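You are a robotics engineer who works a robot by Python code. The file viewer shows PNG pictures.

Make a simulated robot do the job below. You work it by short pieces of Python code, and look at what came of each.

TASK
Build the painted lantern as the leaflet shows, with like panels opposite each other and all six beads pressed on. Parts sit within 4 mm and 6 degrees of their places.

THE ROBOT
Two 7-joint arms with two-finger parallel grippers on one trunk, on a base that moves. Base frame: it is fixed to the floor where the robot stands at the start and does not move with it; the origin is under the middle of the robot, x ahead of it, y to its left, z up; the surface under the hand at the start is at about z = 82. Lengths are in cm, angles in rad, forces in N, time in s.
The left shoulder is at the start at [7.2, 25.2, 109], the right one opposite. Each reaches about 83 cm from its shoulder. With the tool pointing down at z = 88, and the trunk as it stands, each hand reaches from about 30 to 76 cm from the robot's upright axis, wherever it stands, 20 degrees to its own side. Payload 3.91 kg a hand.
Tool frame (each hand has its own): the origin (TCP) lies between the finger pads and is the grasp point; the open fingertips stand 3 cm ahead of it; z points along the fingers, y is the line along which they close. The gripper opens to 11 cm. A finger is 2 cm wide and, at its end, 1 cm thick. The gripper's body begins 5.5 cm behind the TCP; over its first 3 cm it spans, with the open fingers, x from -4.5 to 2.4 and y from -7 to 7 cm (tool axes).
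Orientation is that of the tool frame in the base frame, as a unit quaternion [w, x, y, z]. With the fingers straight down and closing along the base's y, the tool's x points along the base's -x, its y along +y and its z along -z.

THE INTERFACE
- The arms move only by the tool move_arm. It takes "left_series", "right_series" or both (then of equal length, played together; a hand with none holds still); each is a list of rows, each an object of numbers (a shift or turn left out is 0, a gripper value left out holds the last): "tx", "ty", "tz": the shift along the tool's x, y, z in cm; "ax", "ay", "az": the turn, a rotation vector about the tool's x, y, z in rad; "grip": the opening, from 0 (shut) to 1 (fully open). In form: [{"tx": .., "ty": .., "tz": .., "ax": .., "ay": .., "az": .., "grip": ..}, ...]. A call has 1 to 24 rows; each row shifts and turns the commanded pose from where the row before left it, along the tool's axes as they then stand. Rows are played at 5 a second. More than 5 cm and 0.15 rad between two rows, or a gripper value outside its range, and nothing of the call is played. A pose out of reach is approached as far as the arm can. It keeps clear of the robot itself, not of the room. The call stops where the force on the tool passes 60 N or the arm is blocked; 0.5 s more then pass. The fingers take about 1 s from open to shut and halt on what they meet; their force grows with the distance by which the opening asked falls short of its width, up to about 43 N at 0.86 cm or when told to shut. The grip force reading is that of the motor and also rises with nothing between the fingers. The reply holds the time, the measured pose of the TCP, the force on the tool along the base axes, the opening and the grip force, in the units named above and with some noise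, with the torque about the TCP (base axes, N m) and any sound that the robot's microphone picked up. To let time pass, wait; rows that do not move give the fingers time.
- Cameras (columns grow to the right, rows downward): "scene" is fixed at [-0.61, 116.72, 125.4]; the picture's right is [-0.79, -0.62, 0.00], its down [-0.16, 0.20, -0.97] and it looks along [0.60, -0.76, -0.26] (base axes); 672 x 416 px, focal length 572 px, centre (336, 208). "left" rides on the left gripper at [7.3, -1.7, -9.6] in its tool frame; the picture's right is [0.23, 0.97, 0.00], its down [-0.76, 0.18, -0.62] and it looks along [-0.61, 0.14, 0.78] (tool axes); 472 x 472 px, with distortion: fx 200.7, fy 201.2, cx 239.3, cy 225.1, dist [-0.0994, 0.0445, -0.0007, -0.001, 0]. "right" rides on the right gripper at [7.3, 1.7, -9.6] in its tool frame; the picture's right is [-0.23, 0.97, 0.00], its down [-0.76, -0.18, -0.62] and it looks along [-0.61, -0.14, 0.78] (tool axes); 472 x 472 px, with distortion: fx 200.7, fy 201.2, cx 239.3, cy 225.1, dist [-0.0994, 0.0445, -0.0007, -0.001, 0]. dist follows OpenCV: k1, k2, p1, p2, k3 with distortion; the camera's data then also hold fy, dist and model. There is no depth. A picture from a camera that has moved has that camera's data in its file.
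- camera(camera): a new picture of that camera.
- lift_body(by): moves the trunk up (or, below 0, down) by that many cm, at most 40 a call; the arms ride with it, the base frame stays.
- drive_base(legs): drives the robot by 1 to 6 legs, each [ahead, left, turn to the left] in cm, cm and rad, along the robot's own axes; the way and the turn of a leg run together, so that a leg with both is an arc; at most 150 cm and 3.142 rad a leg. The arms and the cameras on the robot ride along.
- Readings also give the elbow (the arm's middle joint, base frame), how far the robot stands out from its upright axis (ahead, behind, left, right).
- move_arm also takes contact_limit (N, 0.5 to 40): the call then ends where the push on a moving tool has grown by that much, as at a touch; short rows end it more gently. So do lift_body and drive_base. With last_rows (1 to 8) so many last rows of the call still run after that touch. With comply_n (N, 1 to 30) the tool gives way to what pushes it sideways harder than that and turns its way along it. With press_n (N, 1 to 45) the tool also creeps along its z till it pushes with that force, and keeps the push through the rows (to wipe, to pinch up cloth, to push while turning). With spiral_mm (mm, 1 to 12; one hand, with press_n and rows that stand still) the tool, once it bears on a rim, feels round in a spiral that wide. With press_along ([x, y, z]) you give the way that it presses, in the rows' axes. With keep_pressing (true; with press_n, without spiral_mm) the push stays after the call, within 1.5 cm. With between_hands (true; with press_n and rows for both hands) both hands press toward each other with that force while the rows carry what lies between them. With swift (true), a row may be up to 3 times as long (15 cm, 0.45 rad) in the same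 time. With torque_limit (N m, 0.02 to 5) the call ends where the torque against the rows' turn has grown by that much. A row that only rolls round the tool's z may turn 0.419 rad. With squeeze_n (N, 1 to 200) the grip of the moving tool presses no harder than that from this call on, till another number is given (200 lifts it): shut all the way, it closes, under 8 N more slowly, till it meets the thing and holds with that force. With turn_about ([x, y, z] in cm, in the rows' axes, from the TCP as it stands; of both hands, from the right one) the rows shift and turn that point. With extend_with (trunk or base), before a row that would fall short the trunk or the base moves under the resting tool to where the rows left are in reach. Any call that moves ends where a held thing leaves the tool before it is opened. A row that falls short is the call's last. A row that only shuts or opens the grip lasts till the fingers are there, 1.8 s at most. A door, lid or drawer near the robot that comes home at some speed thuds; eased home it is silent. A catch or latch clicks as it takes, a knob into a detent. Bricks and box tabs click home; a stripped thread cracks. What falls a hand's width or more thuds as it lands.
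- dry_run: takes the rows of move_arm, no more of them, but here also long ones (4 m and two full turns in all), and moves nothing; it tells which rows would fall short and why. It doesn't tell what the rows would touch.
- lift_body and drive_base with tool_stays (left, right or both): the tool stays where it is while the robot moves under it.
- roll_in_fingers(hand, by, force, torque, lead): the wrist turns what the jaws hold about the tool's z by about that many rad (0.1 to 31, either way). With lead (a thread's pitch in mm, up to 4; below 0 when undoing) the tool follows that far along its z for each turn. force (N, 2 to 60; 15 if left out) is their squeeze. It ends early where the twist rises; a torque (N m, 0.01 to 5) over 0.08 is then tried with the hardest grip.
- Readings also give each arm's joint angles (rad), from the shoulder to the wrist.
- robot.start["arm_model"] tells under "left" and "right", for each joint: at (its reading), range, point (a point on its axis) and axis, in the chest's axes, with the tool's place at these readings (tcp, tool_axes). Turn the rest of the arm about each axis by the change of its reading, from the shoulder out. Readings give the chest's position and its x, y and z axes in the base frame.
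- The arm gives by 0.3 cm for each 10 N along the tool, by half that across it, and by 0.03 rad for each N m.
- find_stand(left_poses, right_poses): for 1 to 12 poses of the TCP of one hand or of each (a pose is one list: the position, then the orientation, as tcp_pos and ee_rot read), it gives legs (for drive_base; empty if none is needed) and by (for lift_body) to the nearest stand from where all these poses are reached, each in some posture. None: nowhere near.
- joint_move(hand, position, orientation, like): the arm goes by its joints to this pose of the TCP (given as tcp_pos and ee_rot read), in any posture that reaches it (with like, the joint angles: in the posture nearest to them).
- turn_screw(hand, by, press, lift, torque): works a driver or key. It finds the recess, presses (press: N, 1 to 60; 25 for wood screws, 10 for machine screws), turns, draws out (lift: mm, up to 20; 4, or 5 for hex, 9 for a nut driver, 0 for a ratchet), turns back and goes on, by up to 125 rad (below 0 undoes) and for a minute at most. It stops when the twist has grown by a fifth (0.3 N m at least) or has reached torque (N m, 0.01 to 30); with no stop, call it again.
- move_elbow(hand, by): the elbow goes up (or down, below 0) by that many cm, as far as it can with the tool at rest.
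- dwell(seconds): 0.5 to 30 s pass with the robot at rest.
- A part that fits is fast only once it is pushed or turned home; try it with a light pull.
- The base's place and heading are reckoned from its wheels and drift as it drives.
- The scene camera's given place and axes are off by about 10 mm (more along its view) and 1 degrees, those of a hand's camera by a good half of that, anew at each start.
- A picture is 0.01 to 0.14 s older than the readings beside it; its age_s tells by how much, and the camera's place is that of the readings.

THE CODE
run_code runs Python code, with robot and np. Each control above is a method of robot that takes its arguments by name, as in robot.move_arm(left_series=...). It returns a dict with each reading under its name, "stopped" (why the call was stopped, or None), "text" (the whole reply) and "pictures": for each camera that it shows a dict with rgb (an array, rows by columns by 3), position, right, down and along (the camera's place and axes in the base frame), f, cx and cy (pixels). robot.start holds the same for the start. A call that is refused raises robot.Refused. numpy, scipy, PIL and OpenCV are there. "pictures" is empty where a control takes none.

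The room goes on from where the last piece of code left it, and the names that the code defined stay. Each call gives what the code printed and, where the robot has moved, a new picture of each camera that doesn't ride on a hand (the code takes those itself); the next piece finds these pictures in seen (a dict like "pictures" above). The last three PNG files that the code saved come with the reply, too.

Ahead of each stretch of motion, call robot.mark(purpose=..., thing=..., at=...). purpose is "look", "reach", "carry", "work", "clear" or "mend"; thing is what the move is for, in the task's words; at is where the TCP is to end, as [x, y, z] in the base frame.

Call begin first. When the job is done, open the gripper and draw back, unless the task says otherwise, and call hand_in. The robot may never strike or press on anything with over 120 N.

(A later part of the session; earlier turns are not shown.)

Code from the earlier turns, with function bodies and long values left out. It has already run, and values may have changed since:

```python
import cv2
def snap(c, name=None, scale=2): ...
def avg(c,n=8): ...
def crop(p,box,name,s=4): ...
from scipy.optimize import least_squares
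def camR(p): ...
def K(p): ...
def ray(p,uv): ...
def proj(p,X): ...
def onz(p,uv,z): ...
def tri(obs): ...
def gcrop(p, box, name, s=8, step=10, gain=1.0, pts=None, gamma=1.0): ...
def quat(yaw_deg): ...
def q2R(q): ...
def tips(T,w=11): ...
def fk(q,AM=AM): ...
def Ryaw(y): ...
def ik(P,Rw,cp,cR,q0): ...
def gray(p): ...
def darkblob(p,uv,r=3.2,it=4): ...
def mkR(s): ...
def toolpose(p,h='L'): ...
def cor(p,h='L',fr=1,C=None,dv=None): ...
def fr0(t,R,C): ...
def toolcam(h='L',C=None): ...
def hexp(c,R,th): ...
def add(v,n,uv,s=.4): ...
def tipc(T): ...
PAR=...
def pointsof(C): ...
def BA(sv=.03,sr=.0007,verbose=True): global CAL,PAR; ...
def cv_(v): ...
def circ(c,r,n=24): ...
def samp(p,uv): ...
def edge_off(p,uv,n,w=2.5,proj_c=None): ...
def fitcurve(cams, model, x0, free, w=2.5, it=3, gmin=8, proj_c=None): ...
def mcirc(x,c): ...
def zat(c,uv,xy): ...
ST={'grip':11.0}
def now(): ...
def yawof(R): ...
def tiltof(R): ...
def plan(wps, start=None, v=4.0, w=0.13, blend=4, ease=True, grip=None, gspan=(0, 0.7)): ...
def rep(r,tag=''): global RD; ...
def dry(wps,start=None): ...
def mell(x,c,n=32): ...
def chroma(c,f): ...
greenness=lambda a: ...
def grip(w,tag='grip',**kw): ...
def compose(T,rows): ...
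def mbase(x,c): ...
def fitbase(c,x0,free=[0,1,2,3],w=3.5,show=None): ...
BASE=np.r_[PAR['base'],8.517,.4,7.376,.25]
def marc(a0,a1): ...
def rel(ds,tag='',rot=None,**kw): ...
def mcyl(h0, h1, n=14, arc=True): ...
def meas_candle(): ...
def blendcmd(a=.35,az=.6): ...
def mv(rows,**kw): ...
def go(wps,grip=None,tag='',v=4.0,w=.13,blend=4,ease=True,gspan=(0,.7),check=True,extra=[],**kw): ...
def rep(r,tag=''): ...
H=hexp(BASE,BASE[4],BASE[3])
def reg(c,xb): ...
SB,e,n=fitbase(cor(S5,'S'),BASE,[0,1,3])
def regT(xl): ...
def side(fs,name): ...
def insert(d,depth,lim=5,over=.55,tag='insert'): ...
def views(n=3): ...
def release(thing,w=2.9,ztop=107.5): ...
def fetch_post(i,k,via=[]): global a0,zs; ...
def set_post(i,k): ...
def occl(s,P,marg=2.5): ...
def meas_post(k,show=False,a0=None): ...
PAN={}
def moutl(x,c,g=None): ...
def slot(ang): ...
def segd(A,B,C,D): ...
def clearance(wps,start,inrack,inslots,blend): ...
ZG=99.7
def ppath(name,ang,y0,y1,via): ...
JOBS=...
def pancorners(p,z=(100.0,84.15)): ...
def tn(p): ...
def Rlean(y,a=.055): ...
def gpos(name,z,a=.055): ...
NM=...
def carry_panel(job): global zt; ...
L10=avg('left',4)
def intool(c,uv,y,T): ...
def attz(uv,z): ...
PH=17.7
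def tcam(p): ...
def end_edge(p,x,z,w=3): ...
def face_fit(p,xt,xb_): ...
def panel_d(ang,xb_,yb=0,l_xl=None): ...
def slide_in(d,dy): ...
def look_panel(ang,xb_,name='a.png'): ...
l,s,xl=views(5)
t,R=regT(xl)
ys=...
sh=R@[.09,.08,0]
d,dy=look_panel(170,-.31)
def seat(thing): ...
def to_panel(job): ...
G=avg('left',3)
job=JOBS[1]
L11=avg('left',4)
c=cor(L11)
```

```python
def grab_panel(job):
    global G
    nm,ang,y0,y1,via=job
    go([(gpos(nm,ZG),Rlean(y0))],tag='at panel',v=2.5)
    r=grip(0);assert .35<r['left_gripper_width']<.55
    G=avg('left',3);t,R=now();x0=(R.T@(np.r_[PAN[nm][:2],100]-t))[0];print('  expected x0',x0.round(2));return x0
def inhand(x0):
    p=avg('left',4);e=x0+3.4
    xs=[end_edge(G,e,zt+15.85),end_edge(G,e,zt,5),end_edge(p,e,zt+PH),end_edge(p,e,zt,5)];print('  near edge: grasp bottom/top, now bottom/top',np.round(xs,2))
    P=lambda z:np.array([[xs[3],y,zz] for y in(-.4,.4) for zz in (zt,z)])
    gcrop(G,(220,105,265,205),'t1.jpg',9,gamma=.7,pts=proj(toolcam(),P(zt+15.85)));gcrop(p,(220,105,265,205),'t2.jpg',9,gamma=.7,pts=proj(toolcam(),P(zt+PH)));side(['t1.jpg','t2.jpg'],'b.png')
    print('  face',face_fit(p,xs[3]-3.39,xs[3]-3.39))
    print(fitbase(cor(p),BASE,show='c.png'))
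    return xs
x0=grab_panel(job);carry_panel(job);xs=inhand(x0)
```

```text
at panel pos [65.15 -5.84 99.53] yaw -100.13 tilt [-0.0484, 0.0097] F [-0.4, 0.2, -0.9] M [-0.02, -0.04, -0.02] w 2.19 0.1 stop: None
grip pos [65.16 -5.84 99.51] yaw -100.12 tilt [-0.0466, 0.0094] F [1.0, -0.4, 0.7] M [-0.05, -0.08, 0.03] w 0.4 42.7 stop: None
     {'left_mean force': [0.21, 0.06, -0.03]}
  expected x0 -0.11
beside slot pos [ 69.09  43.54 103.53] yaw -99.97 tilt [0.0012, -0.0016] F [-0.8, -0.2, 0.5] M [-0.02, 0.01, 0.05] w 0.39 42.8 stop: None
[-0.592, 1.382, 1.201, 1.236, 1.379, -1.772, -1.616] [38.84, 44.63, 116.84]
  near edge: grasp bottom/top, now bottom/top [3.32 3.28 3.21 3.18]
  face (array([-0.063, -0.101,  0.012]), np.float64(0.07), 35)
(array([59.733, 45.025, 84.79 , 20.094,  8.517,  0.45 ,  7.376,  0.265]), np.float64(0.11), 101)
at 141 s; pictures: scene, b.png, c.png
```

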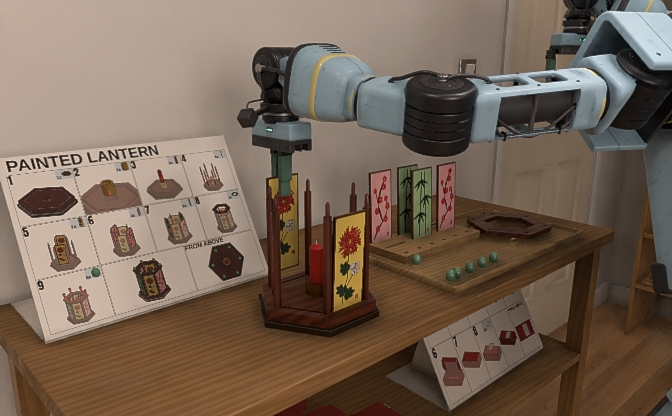

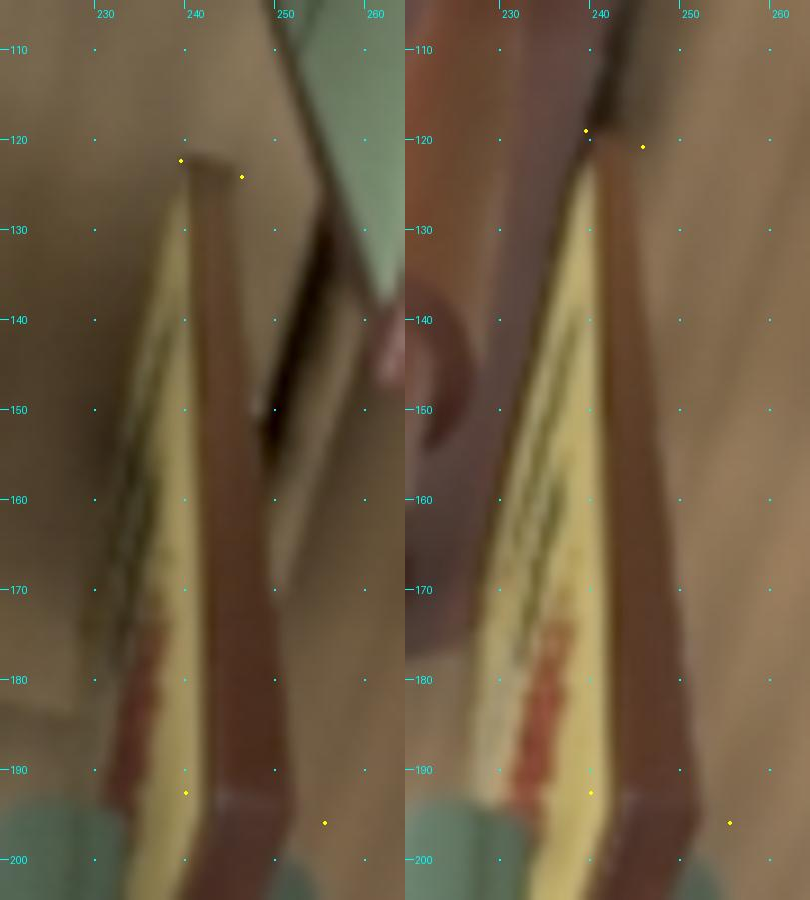

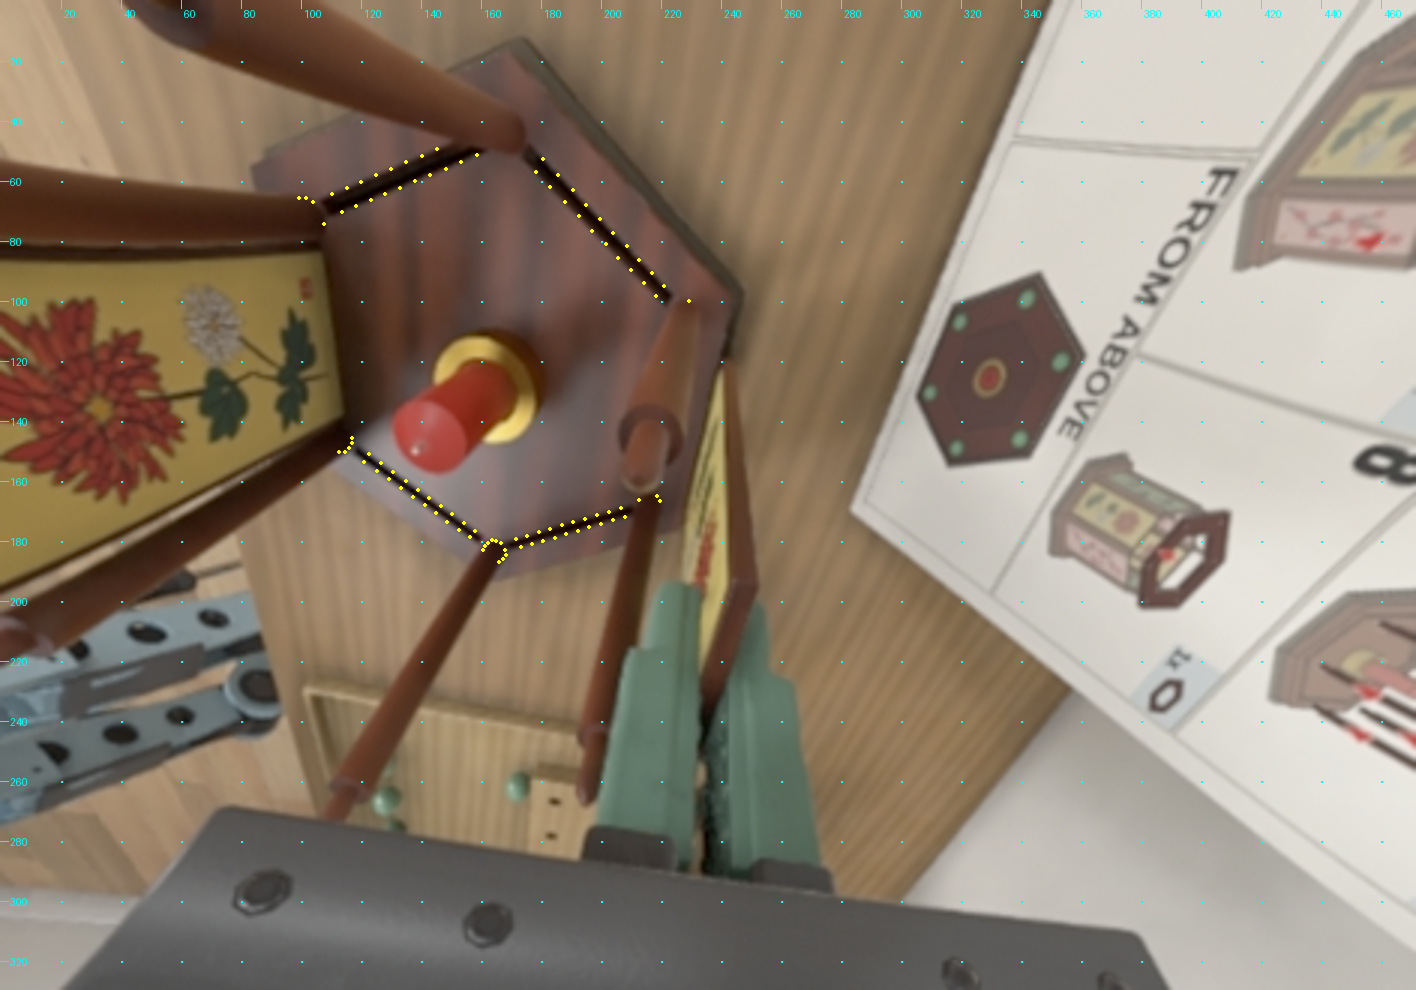

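```python
filled=[170]
def mbase(x,c):
    P=[];Tn=[]
    for k in range(6):
        if (50+60*k)%360 in filled: continue
        a=np.radians(x[3]+60*k+30);n=np.array([np.cos(a),np.sin(a),0]);t=np.array([-n[1],n[0],0])
        for sg in(-1,1):
            s=np.linspace(-3,3,14)[:,None];P.append(x[:3]+n*(x[6]+sg*x[7])+s*t);Tn.append(np.tile(sg*t,(14,1)))
    return np.concatenate(P),np.concatenate(Tn)
def views(n=3):
    l=cor(avg('left',n));s=cor(avg('scene',n),'S')
    xl,e1,n1=fitbase(l,BASE);xo,e2,n2=fitcurve([l],moutl,xl,[0,1],w=1.5,proj_c=np.array([0,1.,0]))
    print('  base L',xl[:4].round(2),e1,n1,' outline',xo[:2].round(2),e2,n2)
    return reg(l,xl),reg(s,SB),xl
XB=-.27;YB=-.04
def look_panel(ang,name='a.png'):
    v=views();d,dy=panel_d(ang,XB,YB,v);l,s,xl=v;c,n=slot(ang);tt=np.array([-n[1],n[0],0])
    P=np.array([c+a*tt+b*n for a in np.linspace(-3.5,3.5,8) for b in(-.265,.265)])
    gcrop(l,(210,105,280,185),'t1.jpg',7,gamma=.7,pts=proj(l,P));u=proj(s,c)[0].astype(int)
    gcrop(s,(u[0]-35,u[1]-55,u[0]+35,u[1]+25),'t2.jpg',7,gamma=.7,pts=proj(s,P));side(['t1.jpg','t2.jpg'],name);return d,dy
d,dy=panel_d(350,XB,YB);slide_in(d,dy*.6);d,dy=look_panel(350)
```

```text
base L [59.73 45.02 84.8  19.99] 0.1 109  outline [59.73 45.06] 0.3 78
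  d [-2.024  0.489 -1.522] normal -2.079 along 0.126 dyaw -0.04 tilt [0.0012, -0.0016]
over slot pos [ 66.98  44.05 102.25] yaw -99.99 tilt [0.0018, -0.0002] F [0.0, 0.6, -1.2] M [0.04, 0.04, 0.01] w 0.39 42.9 stop: None
  base L [59.63 45.11 84.85 19.97] 0.08 108  outline [59.67 45.15] 0.23 69
  d [-0.033  0.038 -0.185] normal -0.039 along 0.032 dyaw -0.04 tilt [0.0018, -0.0002]
at 142 s; pictures: scene, a.png
```

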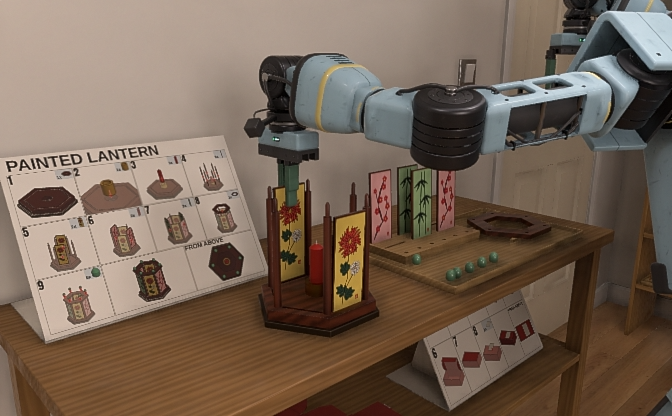

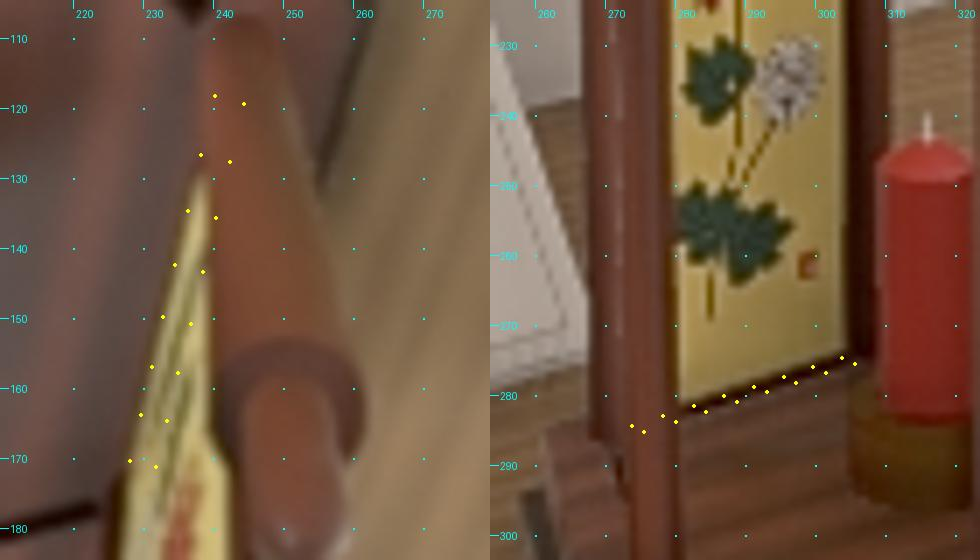

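```python
dep=insert(d*[.6,.6,1],1.8)
d,dy=look_panel(350)
```

```text
insert pos [ 66.92  43.88 100.24] yaw -100.15 tilt [0.0018, 0.0009] F [-0.2, 0.9, 0.0] M [0.03, -0.02, 0.01] w 0.39 43.1 stop: stopped in row 11 (left hand): the force on the tool changed by as much as was asked; the 
  depth 1.82
  base L [59.62 44.99 84.8  19.86] 0.1 109  outline [59.66 45.03] 0.24 73
  d [0.025 0.059 1.771] normal 0.014 along 0.062 dyaw 0.01 tilt [0.0018, 0.0009]
at 145 s; pictures: scene, a.png
```

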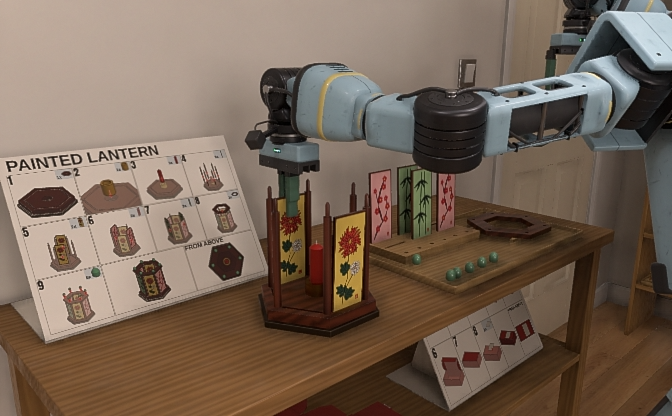

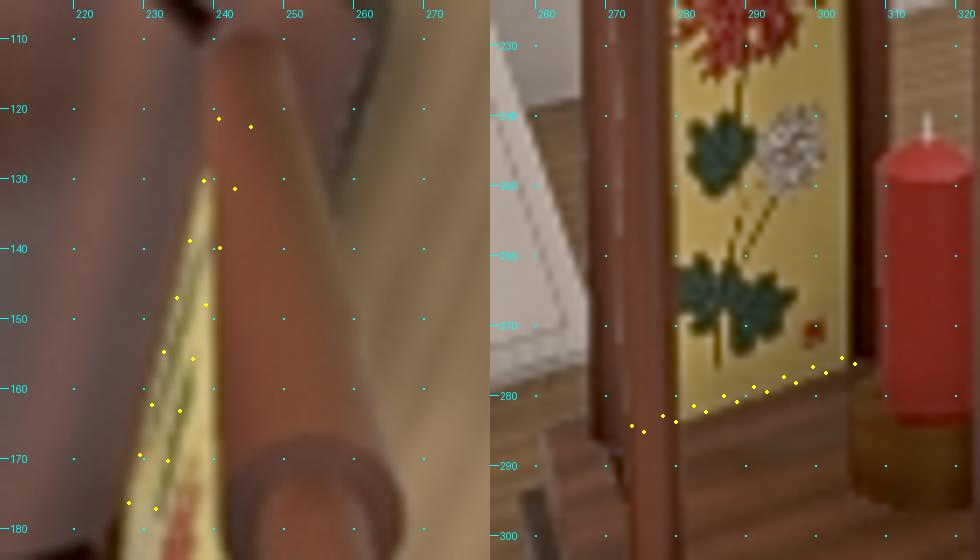

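```python
def fetch_panel(job):
    global G
    nm,ang,y0,y1,via=job;t=ST['cmd'][0];g=gpos(nm,ZG)
    robot.mark(purpose='reach',thing=NM[nm],at=[g[0],g[1],ZG])
    go([([t[0],t[1],109],None),(gpos(nm,109),Rlean(y0)),(g,Rlean(y0))],blend=[3,3],tag='at panel')
    print(RD['left_joint angles'],RD['left_elbow'])
    assert np.linalg.norm(now()[0]-g)<.5
    r=grip(0);assert .35<r['left_gripper_width']<.55
    G=avg('left',3);t,R=now();x0=(R.T@(np.r_[PAN[nm][:2],100]-t))[0];print('  expected x0',x0.round(2));return x0
filled=[170,350]
release(NM['Yb'],2.3)
job=JOBS[2];x0=fetch_panel(job);carry_panel(job);xs=inhand(x0)
```

```text
open pos [ 66.91  43.88 100.24] yaw -100.14 tilt [0.0018, 0.0009] F [-0.6, -0.5, 0.0] M [-0.01, -0.03, 0.0] w 2.29 0.0 stop: None
     {'left_mean force': [0.16, 0.05, 0.39]}
at panel pos [68.29 12.28 99.51] yaw -100.05 tilt [-0.0526, 0.0103] F [-0.5, -0.4, 0.7] M [0.01, -0.02, -0.05] w 2.29 0.0 stop: None
[-0.827, 1.868, 1.028, 1.581, 1.721, -1.45, -0.831] [48.61, 34.35, 122.94]
grip pos [68.22 12.28 99.49] yaw -99.98 tilt [-0.0487, 0.0106] F [1.2, -0.9, -0.3] M [-0.05, -0.21, 0.03] w 0.43 42.9 stop: None
     {'left_mean force': [0.12, 0.16, 0.18]}
  expected x0 -0.04
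beside slot pos [ 65.99  52.33 103.39] yaw -40.16 tilt [0.0005, 0.0027] F [-0.2, -0.2, 0.5] M [-0.03, -0.01, -0.01] w 0.42 43.7 stop: None
[-0.564, 1.297, 1.318, 1.086, 1.227, -1.831, -0.831] [36.76, 45.64, 115.4]
  near edge: grasp bottom/top, now bottom/top [3.36 3.26 3.27 3.24]
  face (array([-0.049, -0.09 ,  0.003]), np.float64(0.07), 35)
(array([59.911, 45.078, 84.784, 19.908,  8.517,  0.45 ,  7.376,  0.265]), np.float64(0.09), 84)
at 154 s; pictures: scene, b.png, c.png
```

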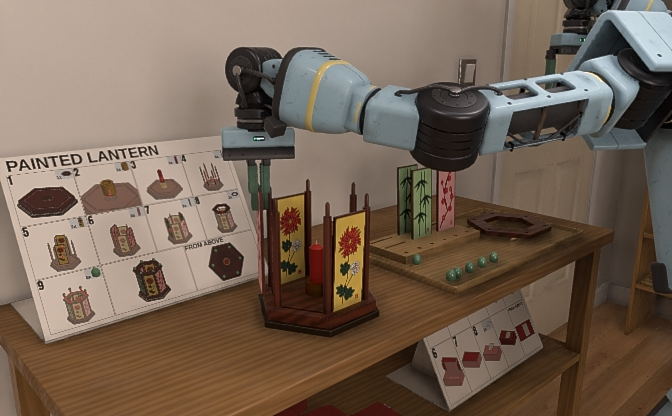

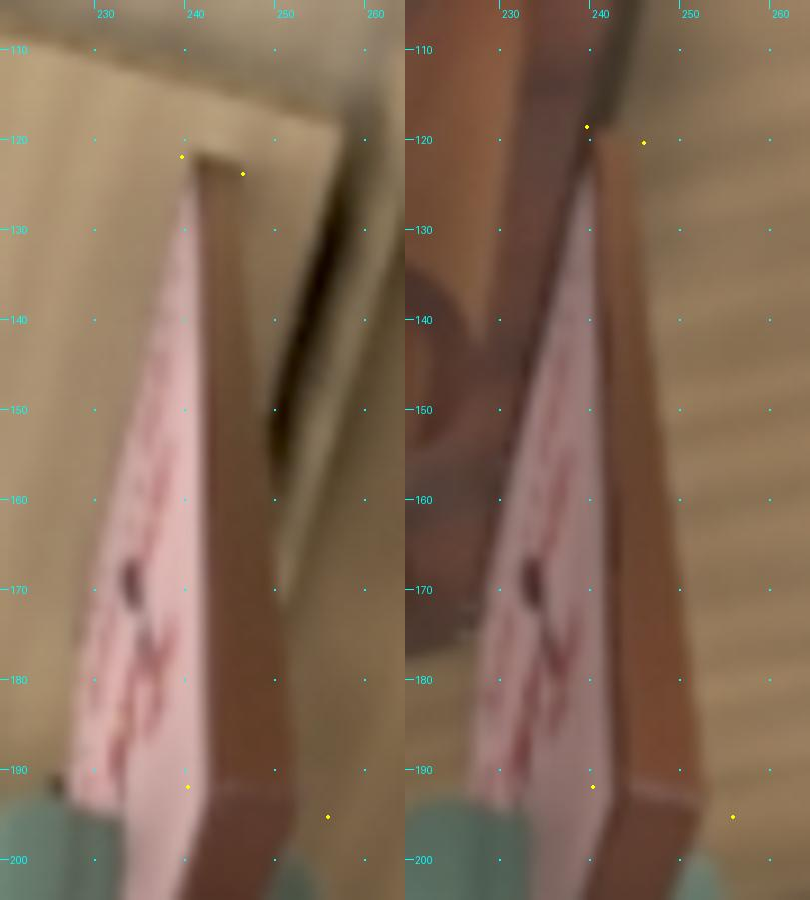

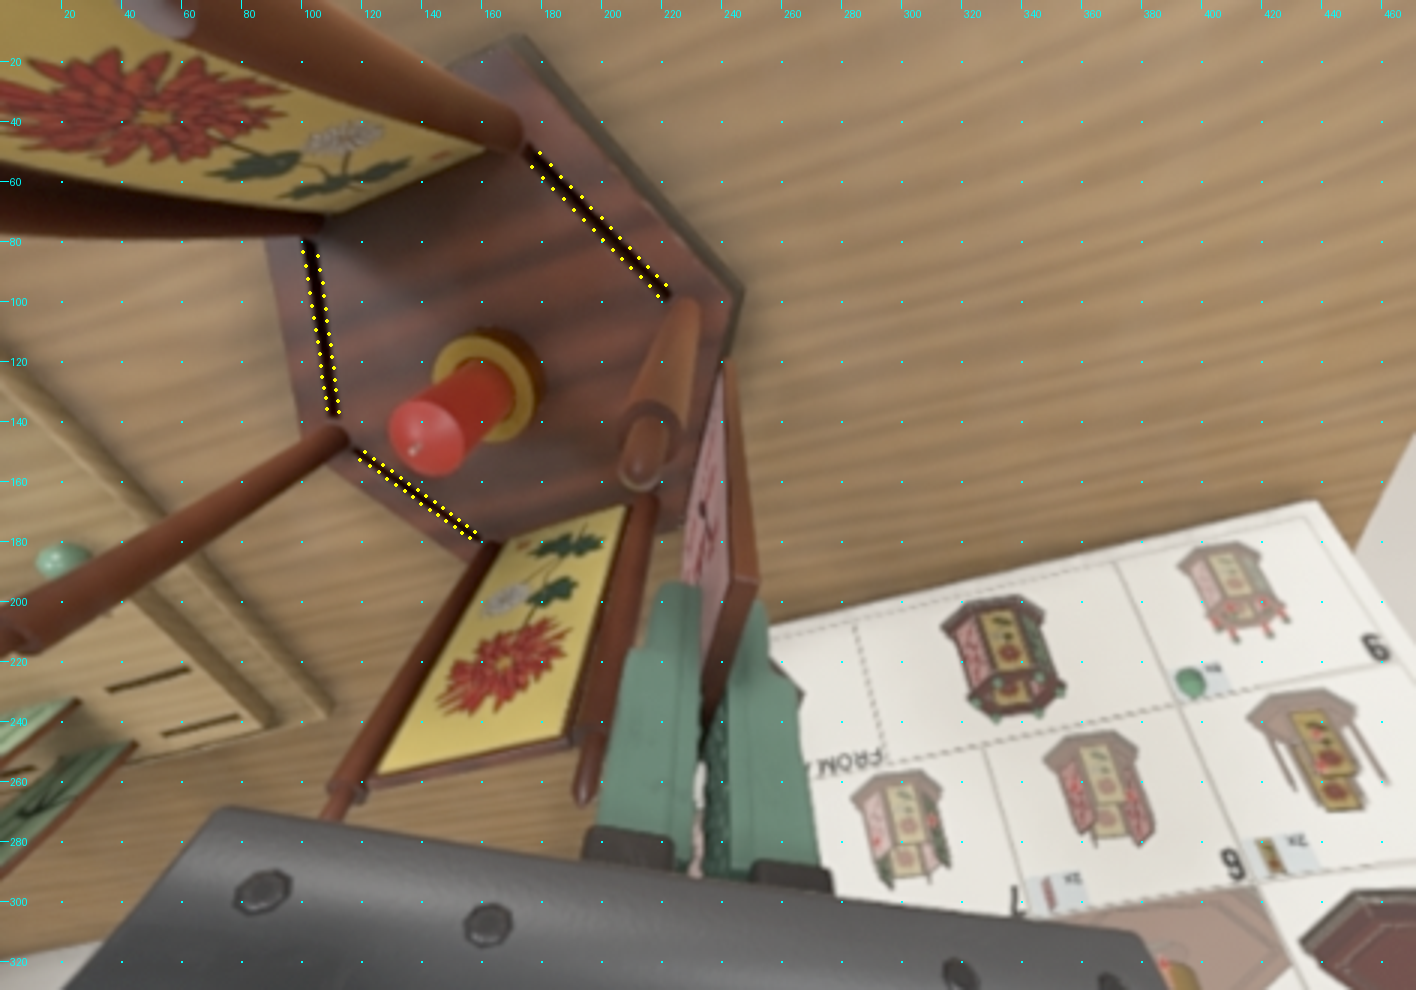

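```python
def set_panel(ang):
    d,dy=panel_d(ang,XB,YB);assert abs(dy)<1.5;slide_in(d,dy*.6);assert not RD['stopped'];d,dy=look_panel(ang)
    assert np.hypot(*d[:2])<.3 and abs(dy)<.8
    dep=insert(d*[.8,.8,1],1.8);d,dy=look_panel(ang,'b.png');return d
XB=-.2;d=set_panel(50)
```

```text
base L [59.91 45.08 84.78 19.92] 0.11 84  outline [59.89 45.09] 0.19 89
  d [-1.467 -1.491 -1.416] normal -2.085 along 0.162 dyaw 0.08 tilt [0.0005, 0.0027]
over slot pos [ 64.3   50.88 102.28] yaw -40.24 tilt [-0.0017, 0.0004] F [0.8, -0.7, 0.2] M [0.01, -0.03, -0.01] w 0.42 42.6 stop: None
  base L [59.73 45.12 84.86 19.88] 0.13 85  outline [59.71 45.15] 0.2 85
  d [ 0.088  0.033 -0.226] normal 0.082 along -0.046 dyaw 0.12 tilt [-0.0017, 0.0004]
insert pos [ 64.48  50.84 100.19] yaw -39.75 tilt [-0.0012, -0.0] F [0.7, -0.2, -0.8] M [0.01, 0.03, 0.0] w 0.42 42.9 stop: stopped in row 10 (left hand): the force on the tool changed by as much as was asked; the 
  depth 1.86
  base L [59.85 45.08 84.8  19.85] 0.14 86  outline [59.83 45.11] 0.14 78
  d [0.018 0.041 1.802] normal 0.043 along 0.013 dyaw -0.40 tilt [-0.0012, -0.0]
at 158 s; pictures: scene, a.png, b.png
```

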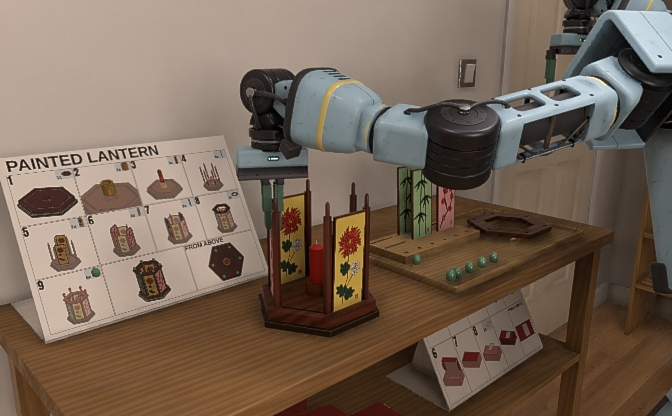

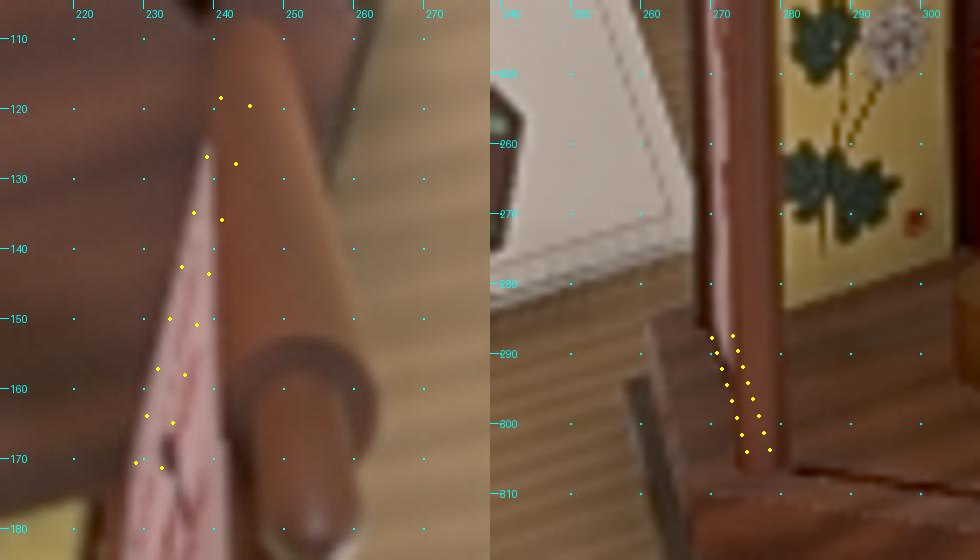

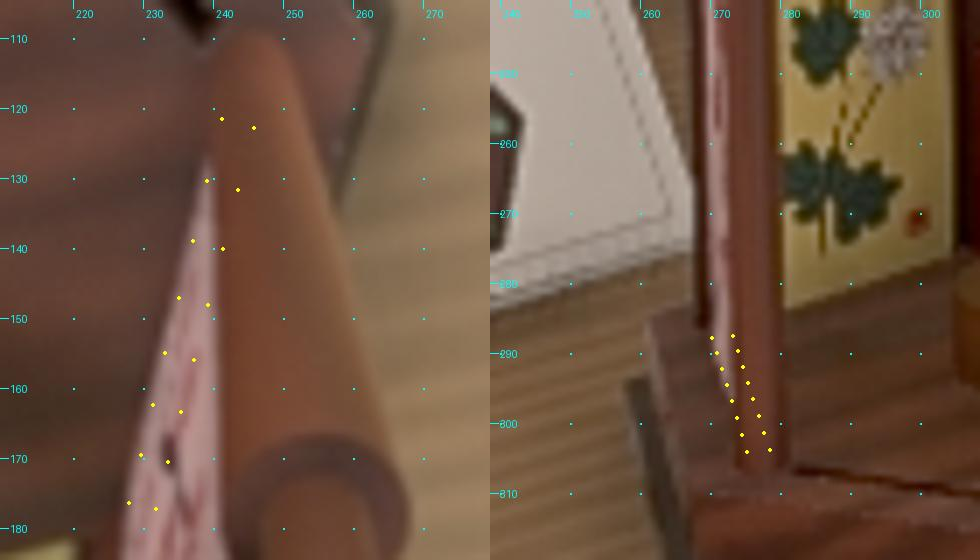

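```python
filled=[170,350,50]
release(NM['Pb'],2.3)
job=JOBS[3];x0=fetch_panel(job);carry_panel(job);xs=inhand(x0)
```

```text
open pos [ 64.48  50.84 100.19] yaw -39.75 tilt [-0.0011, 0.0001] F [-0.5, 0.7, 0.5] M [0.0, 0.04, 0.0] w 2.3 0.1 stop: None
     {'left_mean force': [-0.19, -0.05, -0.02]}
at panel pos [60.86 -5.25 99.74] yaw -99.78 tilt [-0.0541, 0.0096] F [0.0, 0.1, -0.8] M [0.02, -0.04, -0.01] w 2.3 0.0 stop: None
[-0.887, 2.246, 1.045, 1.67, 1.817, -1.323, -0.408] [52.41, 23.16, 126.31]
grip pos [61.   -5.34 99.7 ] yaw -99.82 tilt [-0.0508, 0.0069] F [0.3, -0.7, 0.3] M [-0.05, -0.23, -0.03] w 0.42 42.8 stop: None
     {'left_mean force': [0.57, -0.08, 0.01]}
  expected x0 0.11
beside slot pos [ 53.99  38.13 103.15] yaw -40.00 tilt [-0.006, -0.0005] F [0.2, -0.3, 0.1] M [-0.02, -0.04, -0.04] w 0.41 43.0 stop: None
[-0.845, 0.99, 1.475, 1.983, 1.47, -1.866, -0.218] [26.6, 48.78, 113.86]
  near edge: grasp bottom/top, now bottom/top [3.6  3.52 3.58 3.42]
  face (array([-0.066, -0.097,  0.013]), np.float64(0.1), 35)
(array([59.793, 45.061, 84.713, 20.017,  8.517,  0.45 ,  7.376,  0.265]), np.float64(0.11), 38)
at 167 s; pictures: scene, b.png, c.png
```

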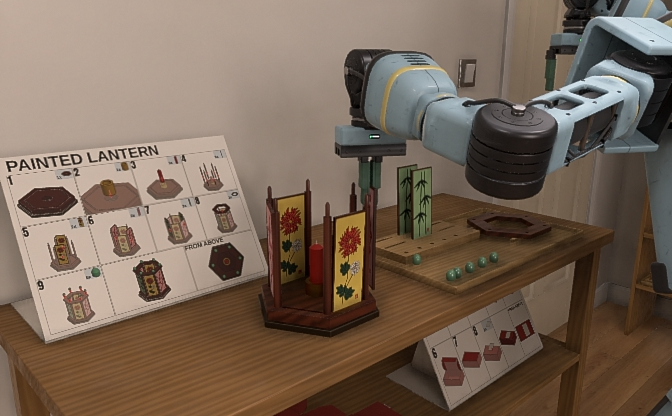

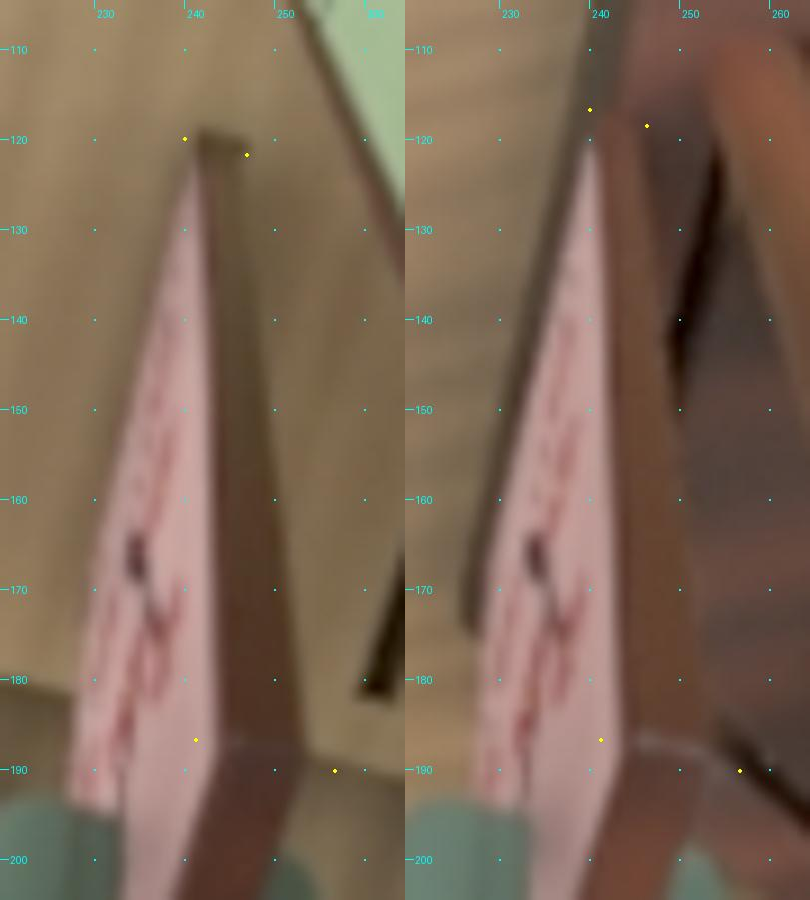

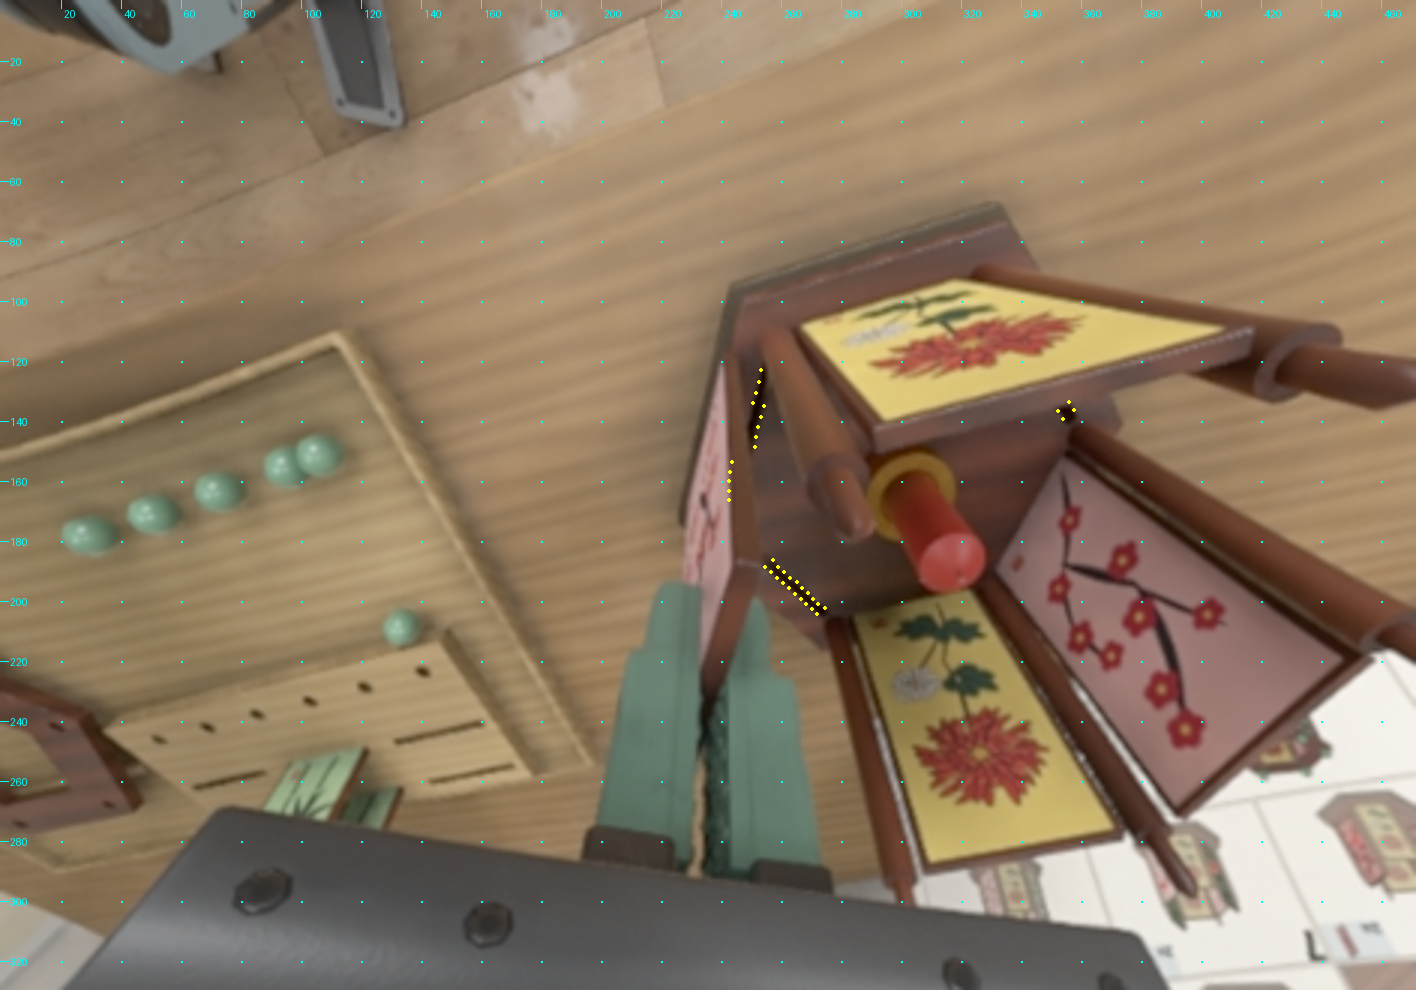

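```python
def quad_pts(c,Q,n=14):
    P=np.concatenate([Q[i]+np.linspace(0,1,n,endpoint=False)[:,None]*(Q[(i+1)%len(Q)]-Q[i]) for i in range(len(Q))])
    d=(P-c['position'])@camR(c);ok=d[:,2]>.25*np.linalg.norm(d,axis=1);return np.clip(proj(c,P[ok]),-2000,2500)
def occmask(c,T,held=True):
    M=np.zeros(c['rgb'].shape[:2],np.uint8);t,R=T;Qs=[]
    for a in filled:
        cc,n=slot(a);tt=np.array([-n[1],n[0],0])
        for ln in(-.8,0,.8): Qs.append(np.array([cc-3.4*tt+ln*n*.3,cc+3.4*tt+ln*n*.3,cc+3.4*tt+[0,0,16]+ln*n,cc-3.4*tt+[0,0,16]+ln*n]))
    for h,r,z in [(h,.6,18.4) for h in H]+[(BASE[:3],1.3,10),(BASE[:3],2,3.5)]:
        o=c['position']-h;b=np.array([-o[1],o[0],0]);b*=r/np.linalg.norm(b);Qs.append(np.array([h-b,h+b,h+b+[0,0,z],h-b+[0,0,z]]));Qs.append(circ(h+[0,0,min(z,16.1)],r,8))
    if held:
        for y in(-.25,0,.25): Qs.append(t+np.array([[XB-3.5,y,zt],[XB+3.5,y,zt],[XB+3.5,y,zt+PH],[XB-3.5,y,zt+PH]])@R.T)
    w=ST['grip']/2+2.2;Qs.append(t+np.array([[1,-w,3],[1,w,3],[1,w,-6],[1,-w,-6]])@R.T)
    for Q in Qs:
        uv=quad_pts(c,Q)
        if len(uv)>2: cv2.fillPoly(M,[uv.round().astype(np.int32)],1)
    M[275:]=1
    return cv2.dilate(M,np.ones((5,5),np.uint8))
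def fitbase2(c,T,show=None,held=True):
    x=BASE.copy();x[:2]+=[-.08,-.1]
    def model(x): a=mbase(x,c) if len(filled)<6 else (np.zeros((0,3)),)*2;b=moutl(x,c);return np.r_[a[0],b[0]],np.r_[a[1],b[1]],len(a[0])
    def edges(x):
        P,Tn,k=model(x);uv=proj(c,P);t=proj(c,P+.01*Tn)-uv;t/=np.linalg.norm(t,axis=1)[:,None];return uv,np.c_[-t[:,1],t[:,0]],k
    def vis(x):
        M=occmask(reg(c,x),(T[0]-(x[:3]-BASE[:3]),T[1]),held);uv=edges(x)[0];i=uv.round().astype(int);ok=(i.min(1)>3)&(i.max(1)<468);i=np.clip(i,0,471);return ok&(M[i[:,1],i[:,0]]==0)
    m0=vis(x);best=None
    for dx in np.arange(-.4,.41,.08):
        for dy in np.arange(-.4,.41,.08):
            xx=x.copy();xx[:2]+=dx,dy;uv,n,k=edges(xx);sc=np.clip(samp(c,uv+1.2*n)[:,:2].mean(1)-samp(c,uv-1.2*n)[:,:2].mean(1),-30,60)[m0].sum()
            if best is None or sc>best[0]: best=(sc,xx)
    x=best[1]
    for i in range(3):
        uv,n,k=edges(x);o,g=edge_off(c,uv,n,1.5,np.array([1.,0,0]));o2,g2=edge_off(c,uv,n,1.5,np.array([0,1.,0]));o[k:]=o2[k:];g[k:]=g2[k:];e=uv+o[:,None]*n
        m=vis(x)&(g>6);w=np.r_[np.ones(k),np.full(len(uv)-k,.7)]
        def f(y): xx=x.copy();xx[:4]=y;return np.r_[(((proj(c,model(xx)[0])-e)*n).sum(1)*w)[m],np.full(16,(y[2]-84.79)/.06*.15),np.full(16,(y[3]-19.93)/.12*.15)]
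        s=least_squares(f,x[:4],loss='cauchy',f_scale=.35);x[:4]=s.x
    if show: gcrop(c,(60,0,420,280),show,3,step=20,pts=e[m],gamma=.7)
    return x,np.median(np.abs(s.fun[:-32])).round(2),(int(m[:k].sum()),int(m[k:].sum()))
XB=.04
def views(n=3,show=None):
    l=cor(avg('left',n));s=cor(avg('scene',n),'S')
    xl,e1,n1=fitbase2(l,now(),show)
    print('  base L',xl[:4].round(2),e1,n1)
    return reg(l,xl),reg(s,SB),xl
print(fitbase2(cor(L10),toolpose(L10)))
v=views(show='a.png');d,dy=panel_d(230,XB,YB,v)
```

```text
(array([59.719, 45.081, 84.819, 19.926,  8.517,  0.45 ,  7.376,  0.265]), np.float64(0.1), (44, 35))
  base L [59.71 45.07 84.81 19.92] 0.08 (21, 42)
  d [ 1.135  1.308 -0.941] normal -1.732 along 0.025 dyaw -0.07 tilt [-0.006, -0.0005]
at 167 s; pictures: a.png
```

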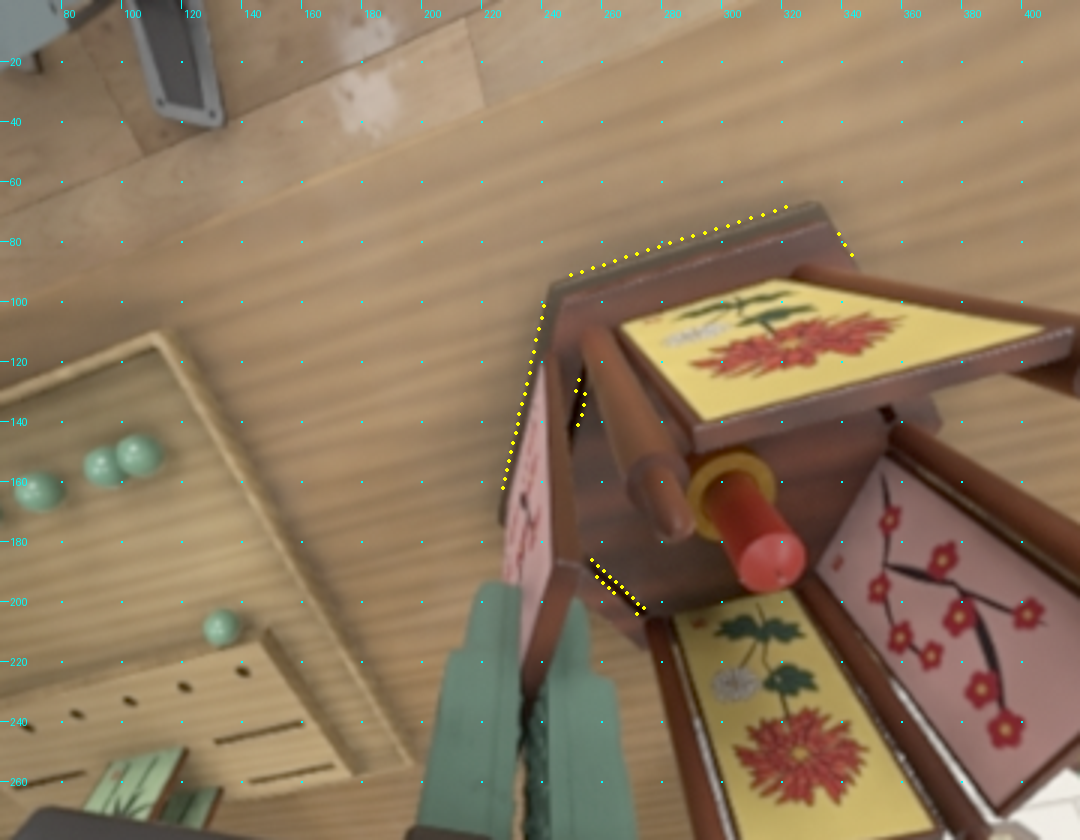

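```python
d=set_panel(230)
```

```text
base L [59.71 45.07 84.81 19.92] 0.08 (21, 42)
  d [ 1.135  1.307 -0.944] normal -1.731 along 0.027 dyaw -0.07 tilt [-0.006, -0.0005]
over slot pos [ 55.21  39.3  102.83] yaw -40.07 tilt [-0.0032, -0.0002] F [-0.4, -0.9, 0.7] M [0.0, 0.01, 0.0] w 0.41 43.0 stop: None
  base L [59.89 45.07 84.81 19.93] 0.09 (3, 44)
  d [ 0.04   0.135 -0.62 ] normal -0.129 along -0.056 dyaw 0.00 tilt [-0.0032, -0.0002]
insert pos [ 55.14  39.35 100.44] yaw -40.04 tilt [-0.0023, 0.0021] F [-0.1, 0.5, 0.8] M [0.08, -0.12, 0.0] w 0.41 43.3 stop: stopped in row 11 (left hand): the force on the tool changed by as much as was asked; the 
  depth 1.77
  base L [60.05 44.82 84.79 19.94] 0.05 (0, 41)
  d [ 0.258 -0.212  1.75 ] normal -0.004 along 0.334 dyaw -0.02 tilt [-0.0023, 0.0021]
at 171 s; pictures: scene, a.png, b.png
```

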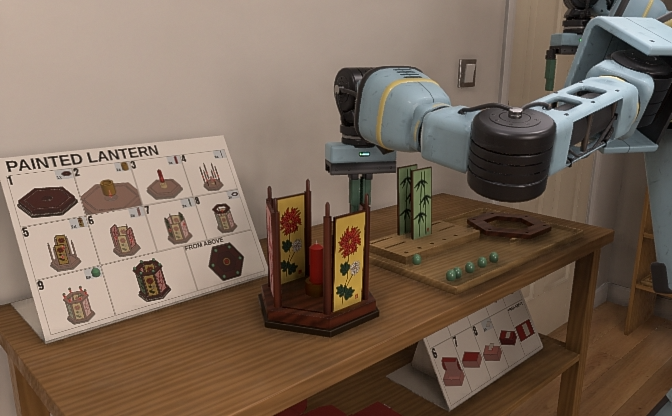

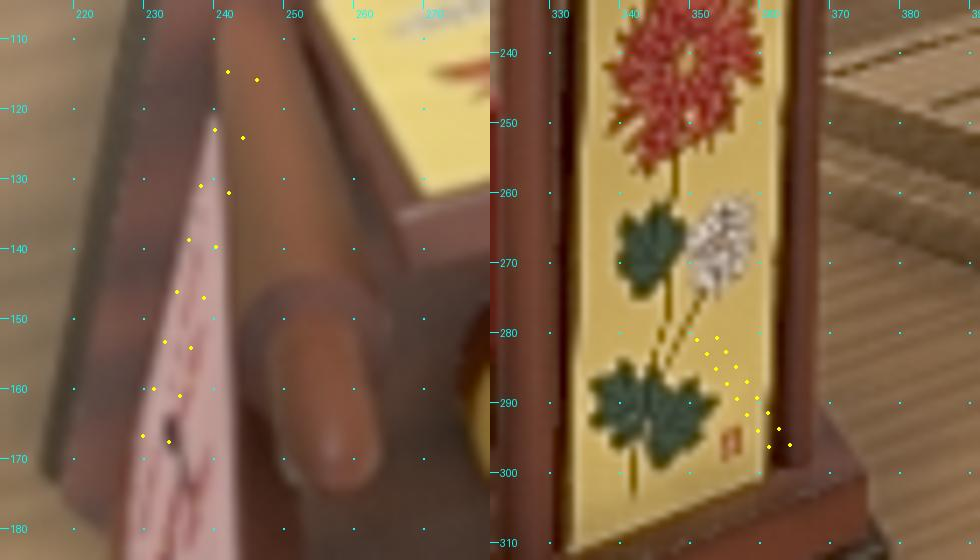

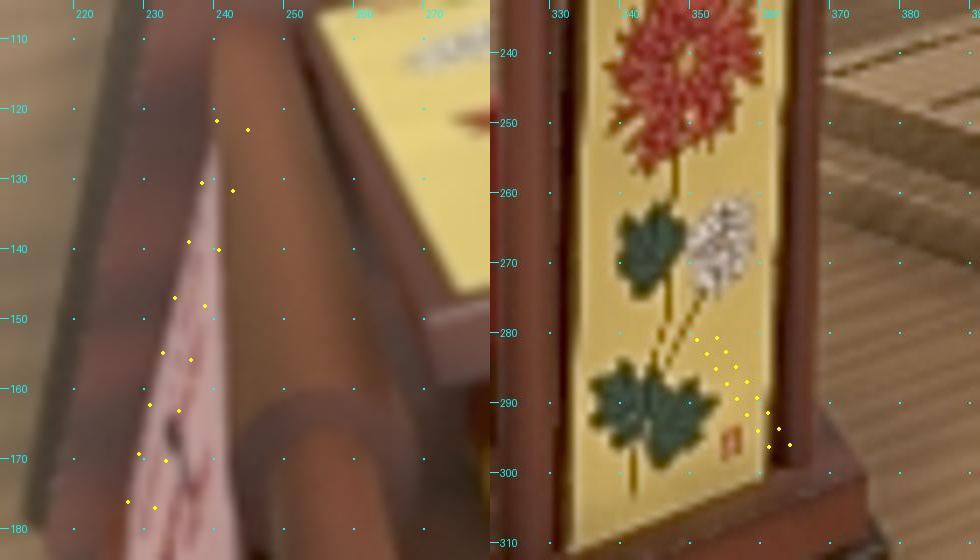

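```python
filled=[170,350,50,230]
JOBS[4]=('Gf',290,80,20,[]);JOBS[5]=('Gb',110,80,20,[((45,36),80),((47.5,54.5),50)])
for (nm,ang,y0,y1,via),rk in zip(JOBS[4:],(['Gb'],[])):
    w=ppath(nm,ang,y0,y1,via);print(nm,clearance(w,(np.r_[PAN[nm][:2],ZG],Ryaw(y0)),rk,filled,[1.5]+[4]*len(via)+[3]))
release(NM['Pf'],2.3)
job=JOBS[4];x0=fetch_panel(job);carry_panel(job)
def inhand(x0):
    global XB
    p=avg('left',4);e=x0+3.4
    xs=[end_edge(G,e,zt+15.85),end_edge(G,e,zt,7),end_edge(p,e,zt+PH),end_edge(p,e,zt,7)];print('  near edge: grasp bottom/top, now bottom/top',np.round(xs,2))
    P=lambda z:np.array([[xs[3],y,zz] for y in(-.4,.4) for zz in (zt,z)])
    gcrop(G,(220,105,265,205),'t1.jpg',9,gamma=.7,pts=proj(toolcam(),P(zt+15.85)));gcrop(p,(220,105,265,205),'t2.jpg',9,gamma=.7,pts=proj(toolcam(),P(zt+PH)));side(['t1.jpg','t2.jpg'],'b.png')
    print('  face',face_fit(p,xs[3]-3.39,xs[3]-3.39));XB=np.mean(xs)-3.49
    views(show='c.png')
    return xs
xs=inhand(x0)
```

```text
Gf (12, {'post4': 1.4, 'post5': 1.4, 'Gb': 3.9, 350: 2.7, 230: 2.7})
Gb (23, {'post1': 1.4, 'post2': 1.4, 170: 2.7, 50: 2.7})
open pos [ 55.13  39.36 100.43] yaw -40.04 tilt [-0.0018, 0.0026] F [-0.8, -0.7, -0.4] M [0.08, 0.01, -0.03] w 2.32 0.1 stop: None
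     {'left_mean force': [0.32, 0.21, 0.72]}
at panel pos [62.8   3.85 99.59] yaw 80.06 tilt [-0.0525, 0.012] F [-0.7, 0.1, 0.2] M [0.02, 0.02, -0.04] w 2.32 0.1 stop: None
[-0.845, 1.995, 1.038, 1.758, 1.738, -1.398, 2.599] [50.59, 30.72, 124.59]
grip pos [62.83  3.83 99.58] yaw 80.05 tilt [-0.0508, 0.0118] F [0.5, -0.1, 0.5] M [0.01, -0.01, -0.05] w 0.41 43.0 stop: None
     {'left_mean force': [0.19, -0.02, 0.07]}
  expected x0 0.02
beside slot pos [ 62.91  36.21 103.33] yaw 20.15 tilt [-0.0008, -0.0031] F [0.1, 0.4, 0.0] M [-0.01, 0.01, 0.01] w 0.41 43.3 stop: None
[-0.59, 1.234, 1.229, 1.686, 1.398, -1.857, 0.794] [35.02, 46.37, 114.35]
  near edge: grasp bottom/top, now bottom/top [3.51 3.39 3.41 3.32]
  face (array([-0.068, -0.078,  0.008]), np.float64(0.07), 35)
  base L [59.79 45.04 84.78 19.93] 0.09 (29, 31)
at 180 s; pictures: scene, b.png, c.png
```

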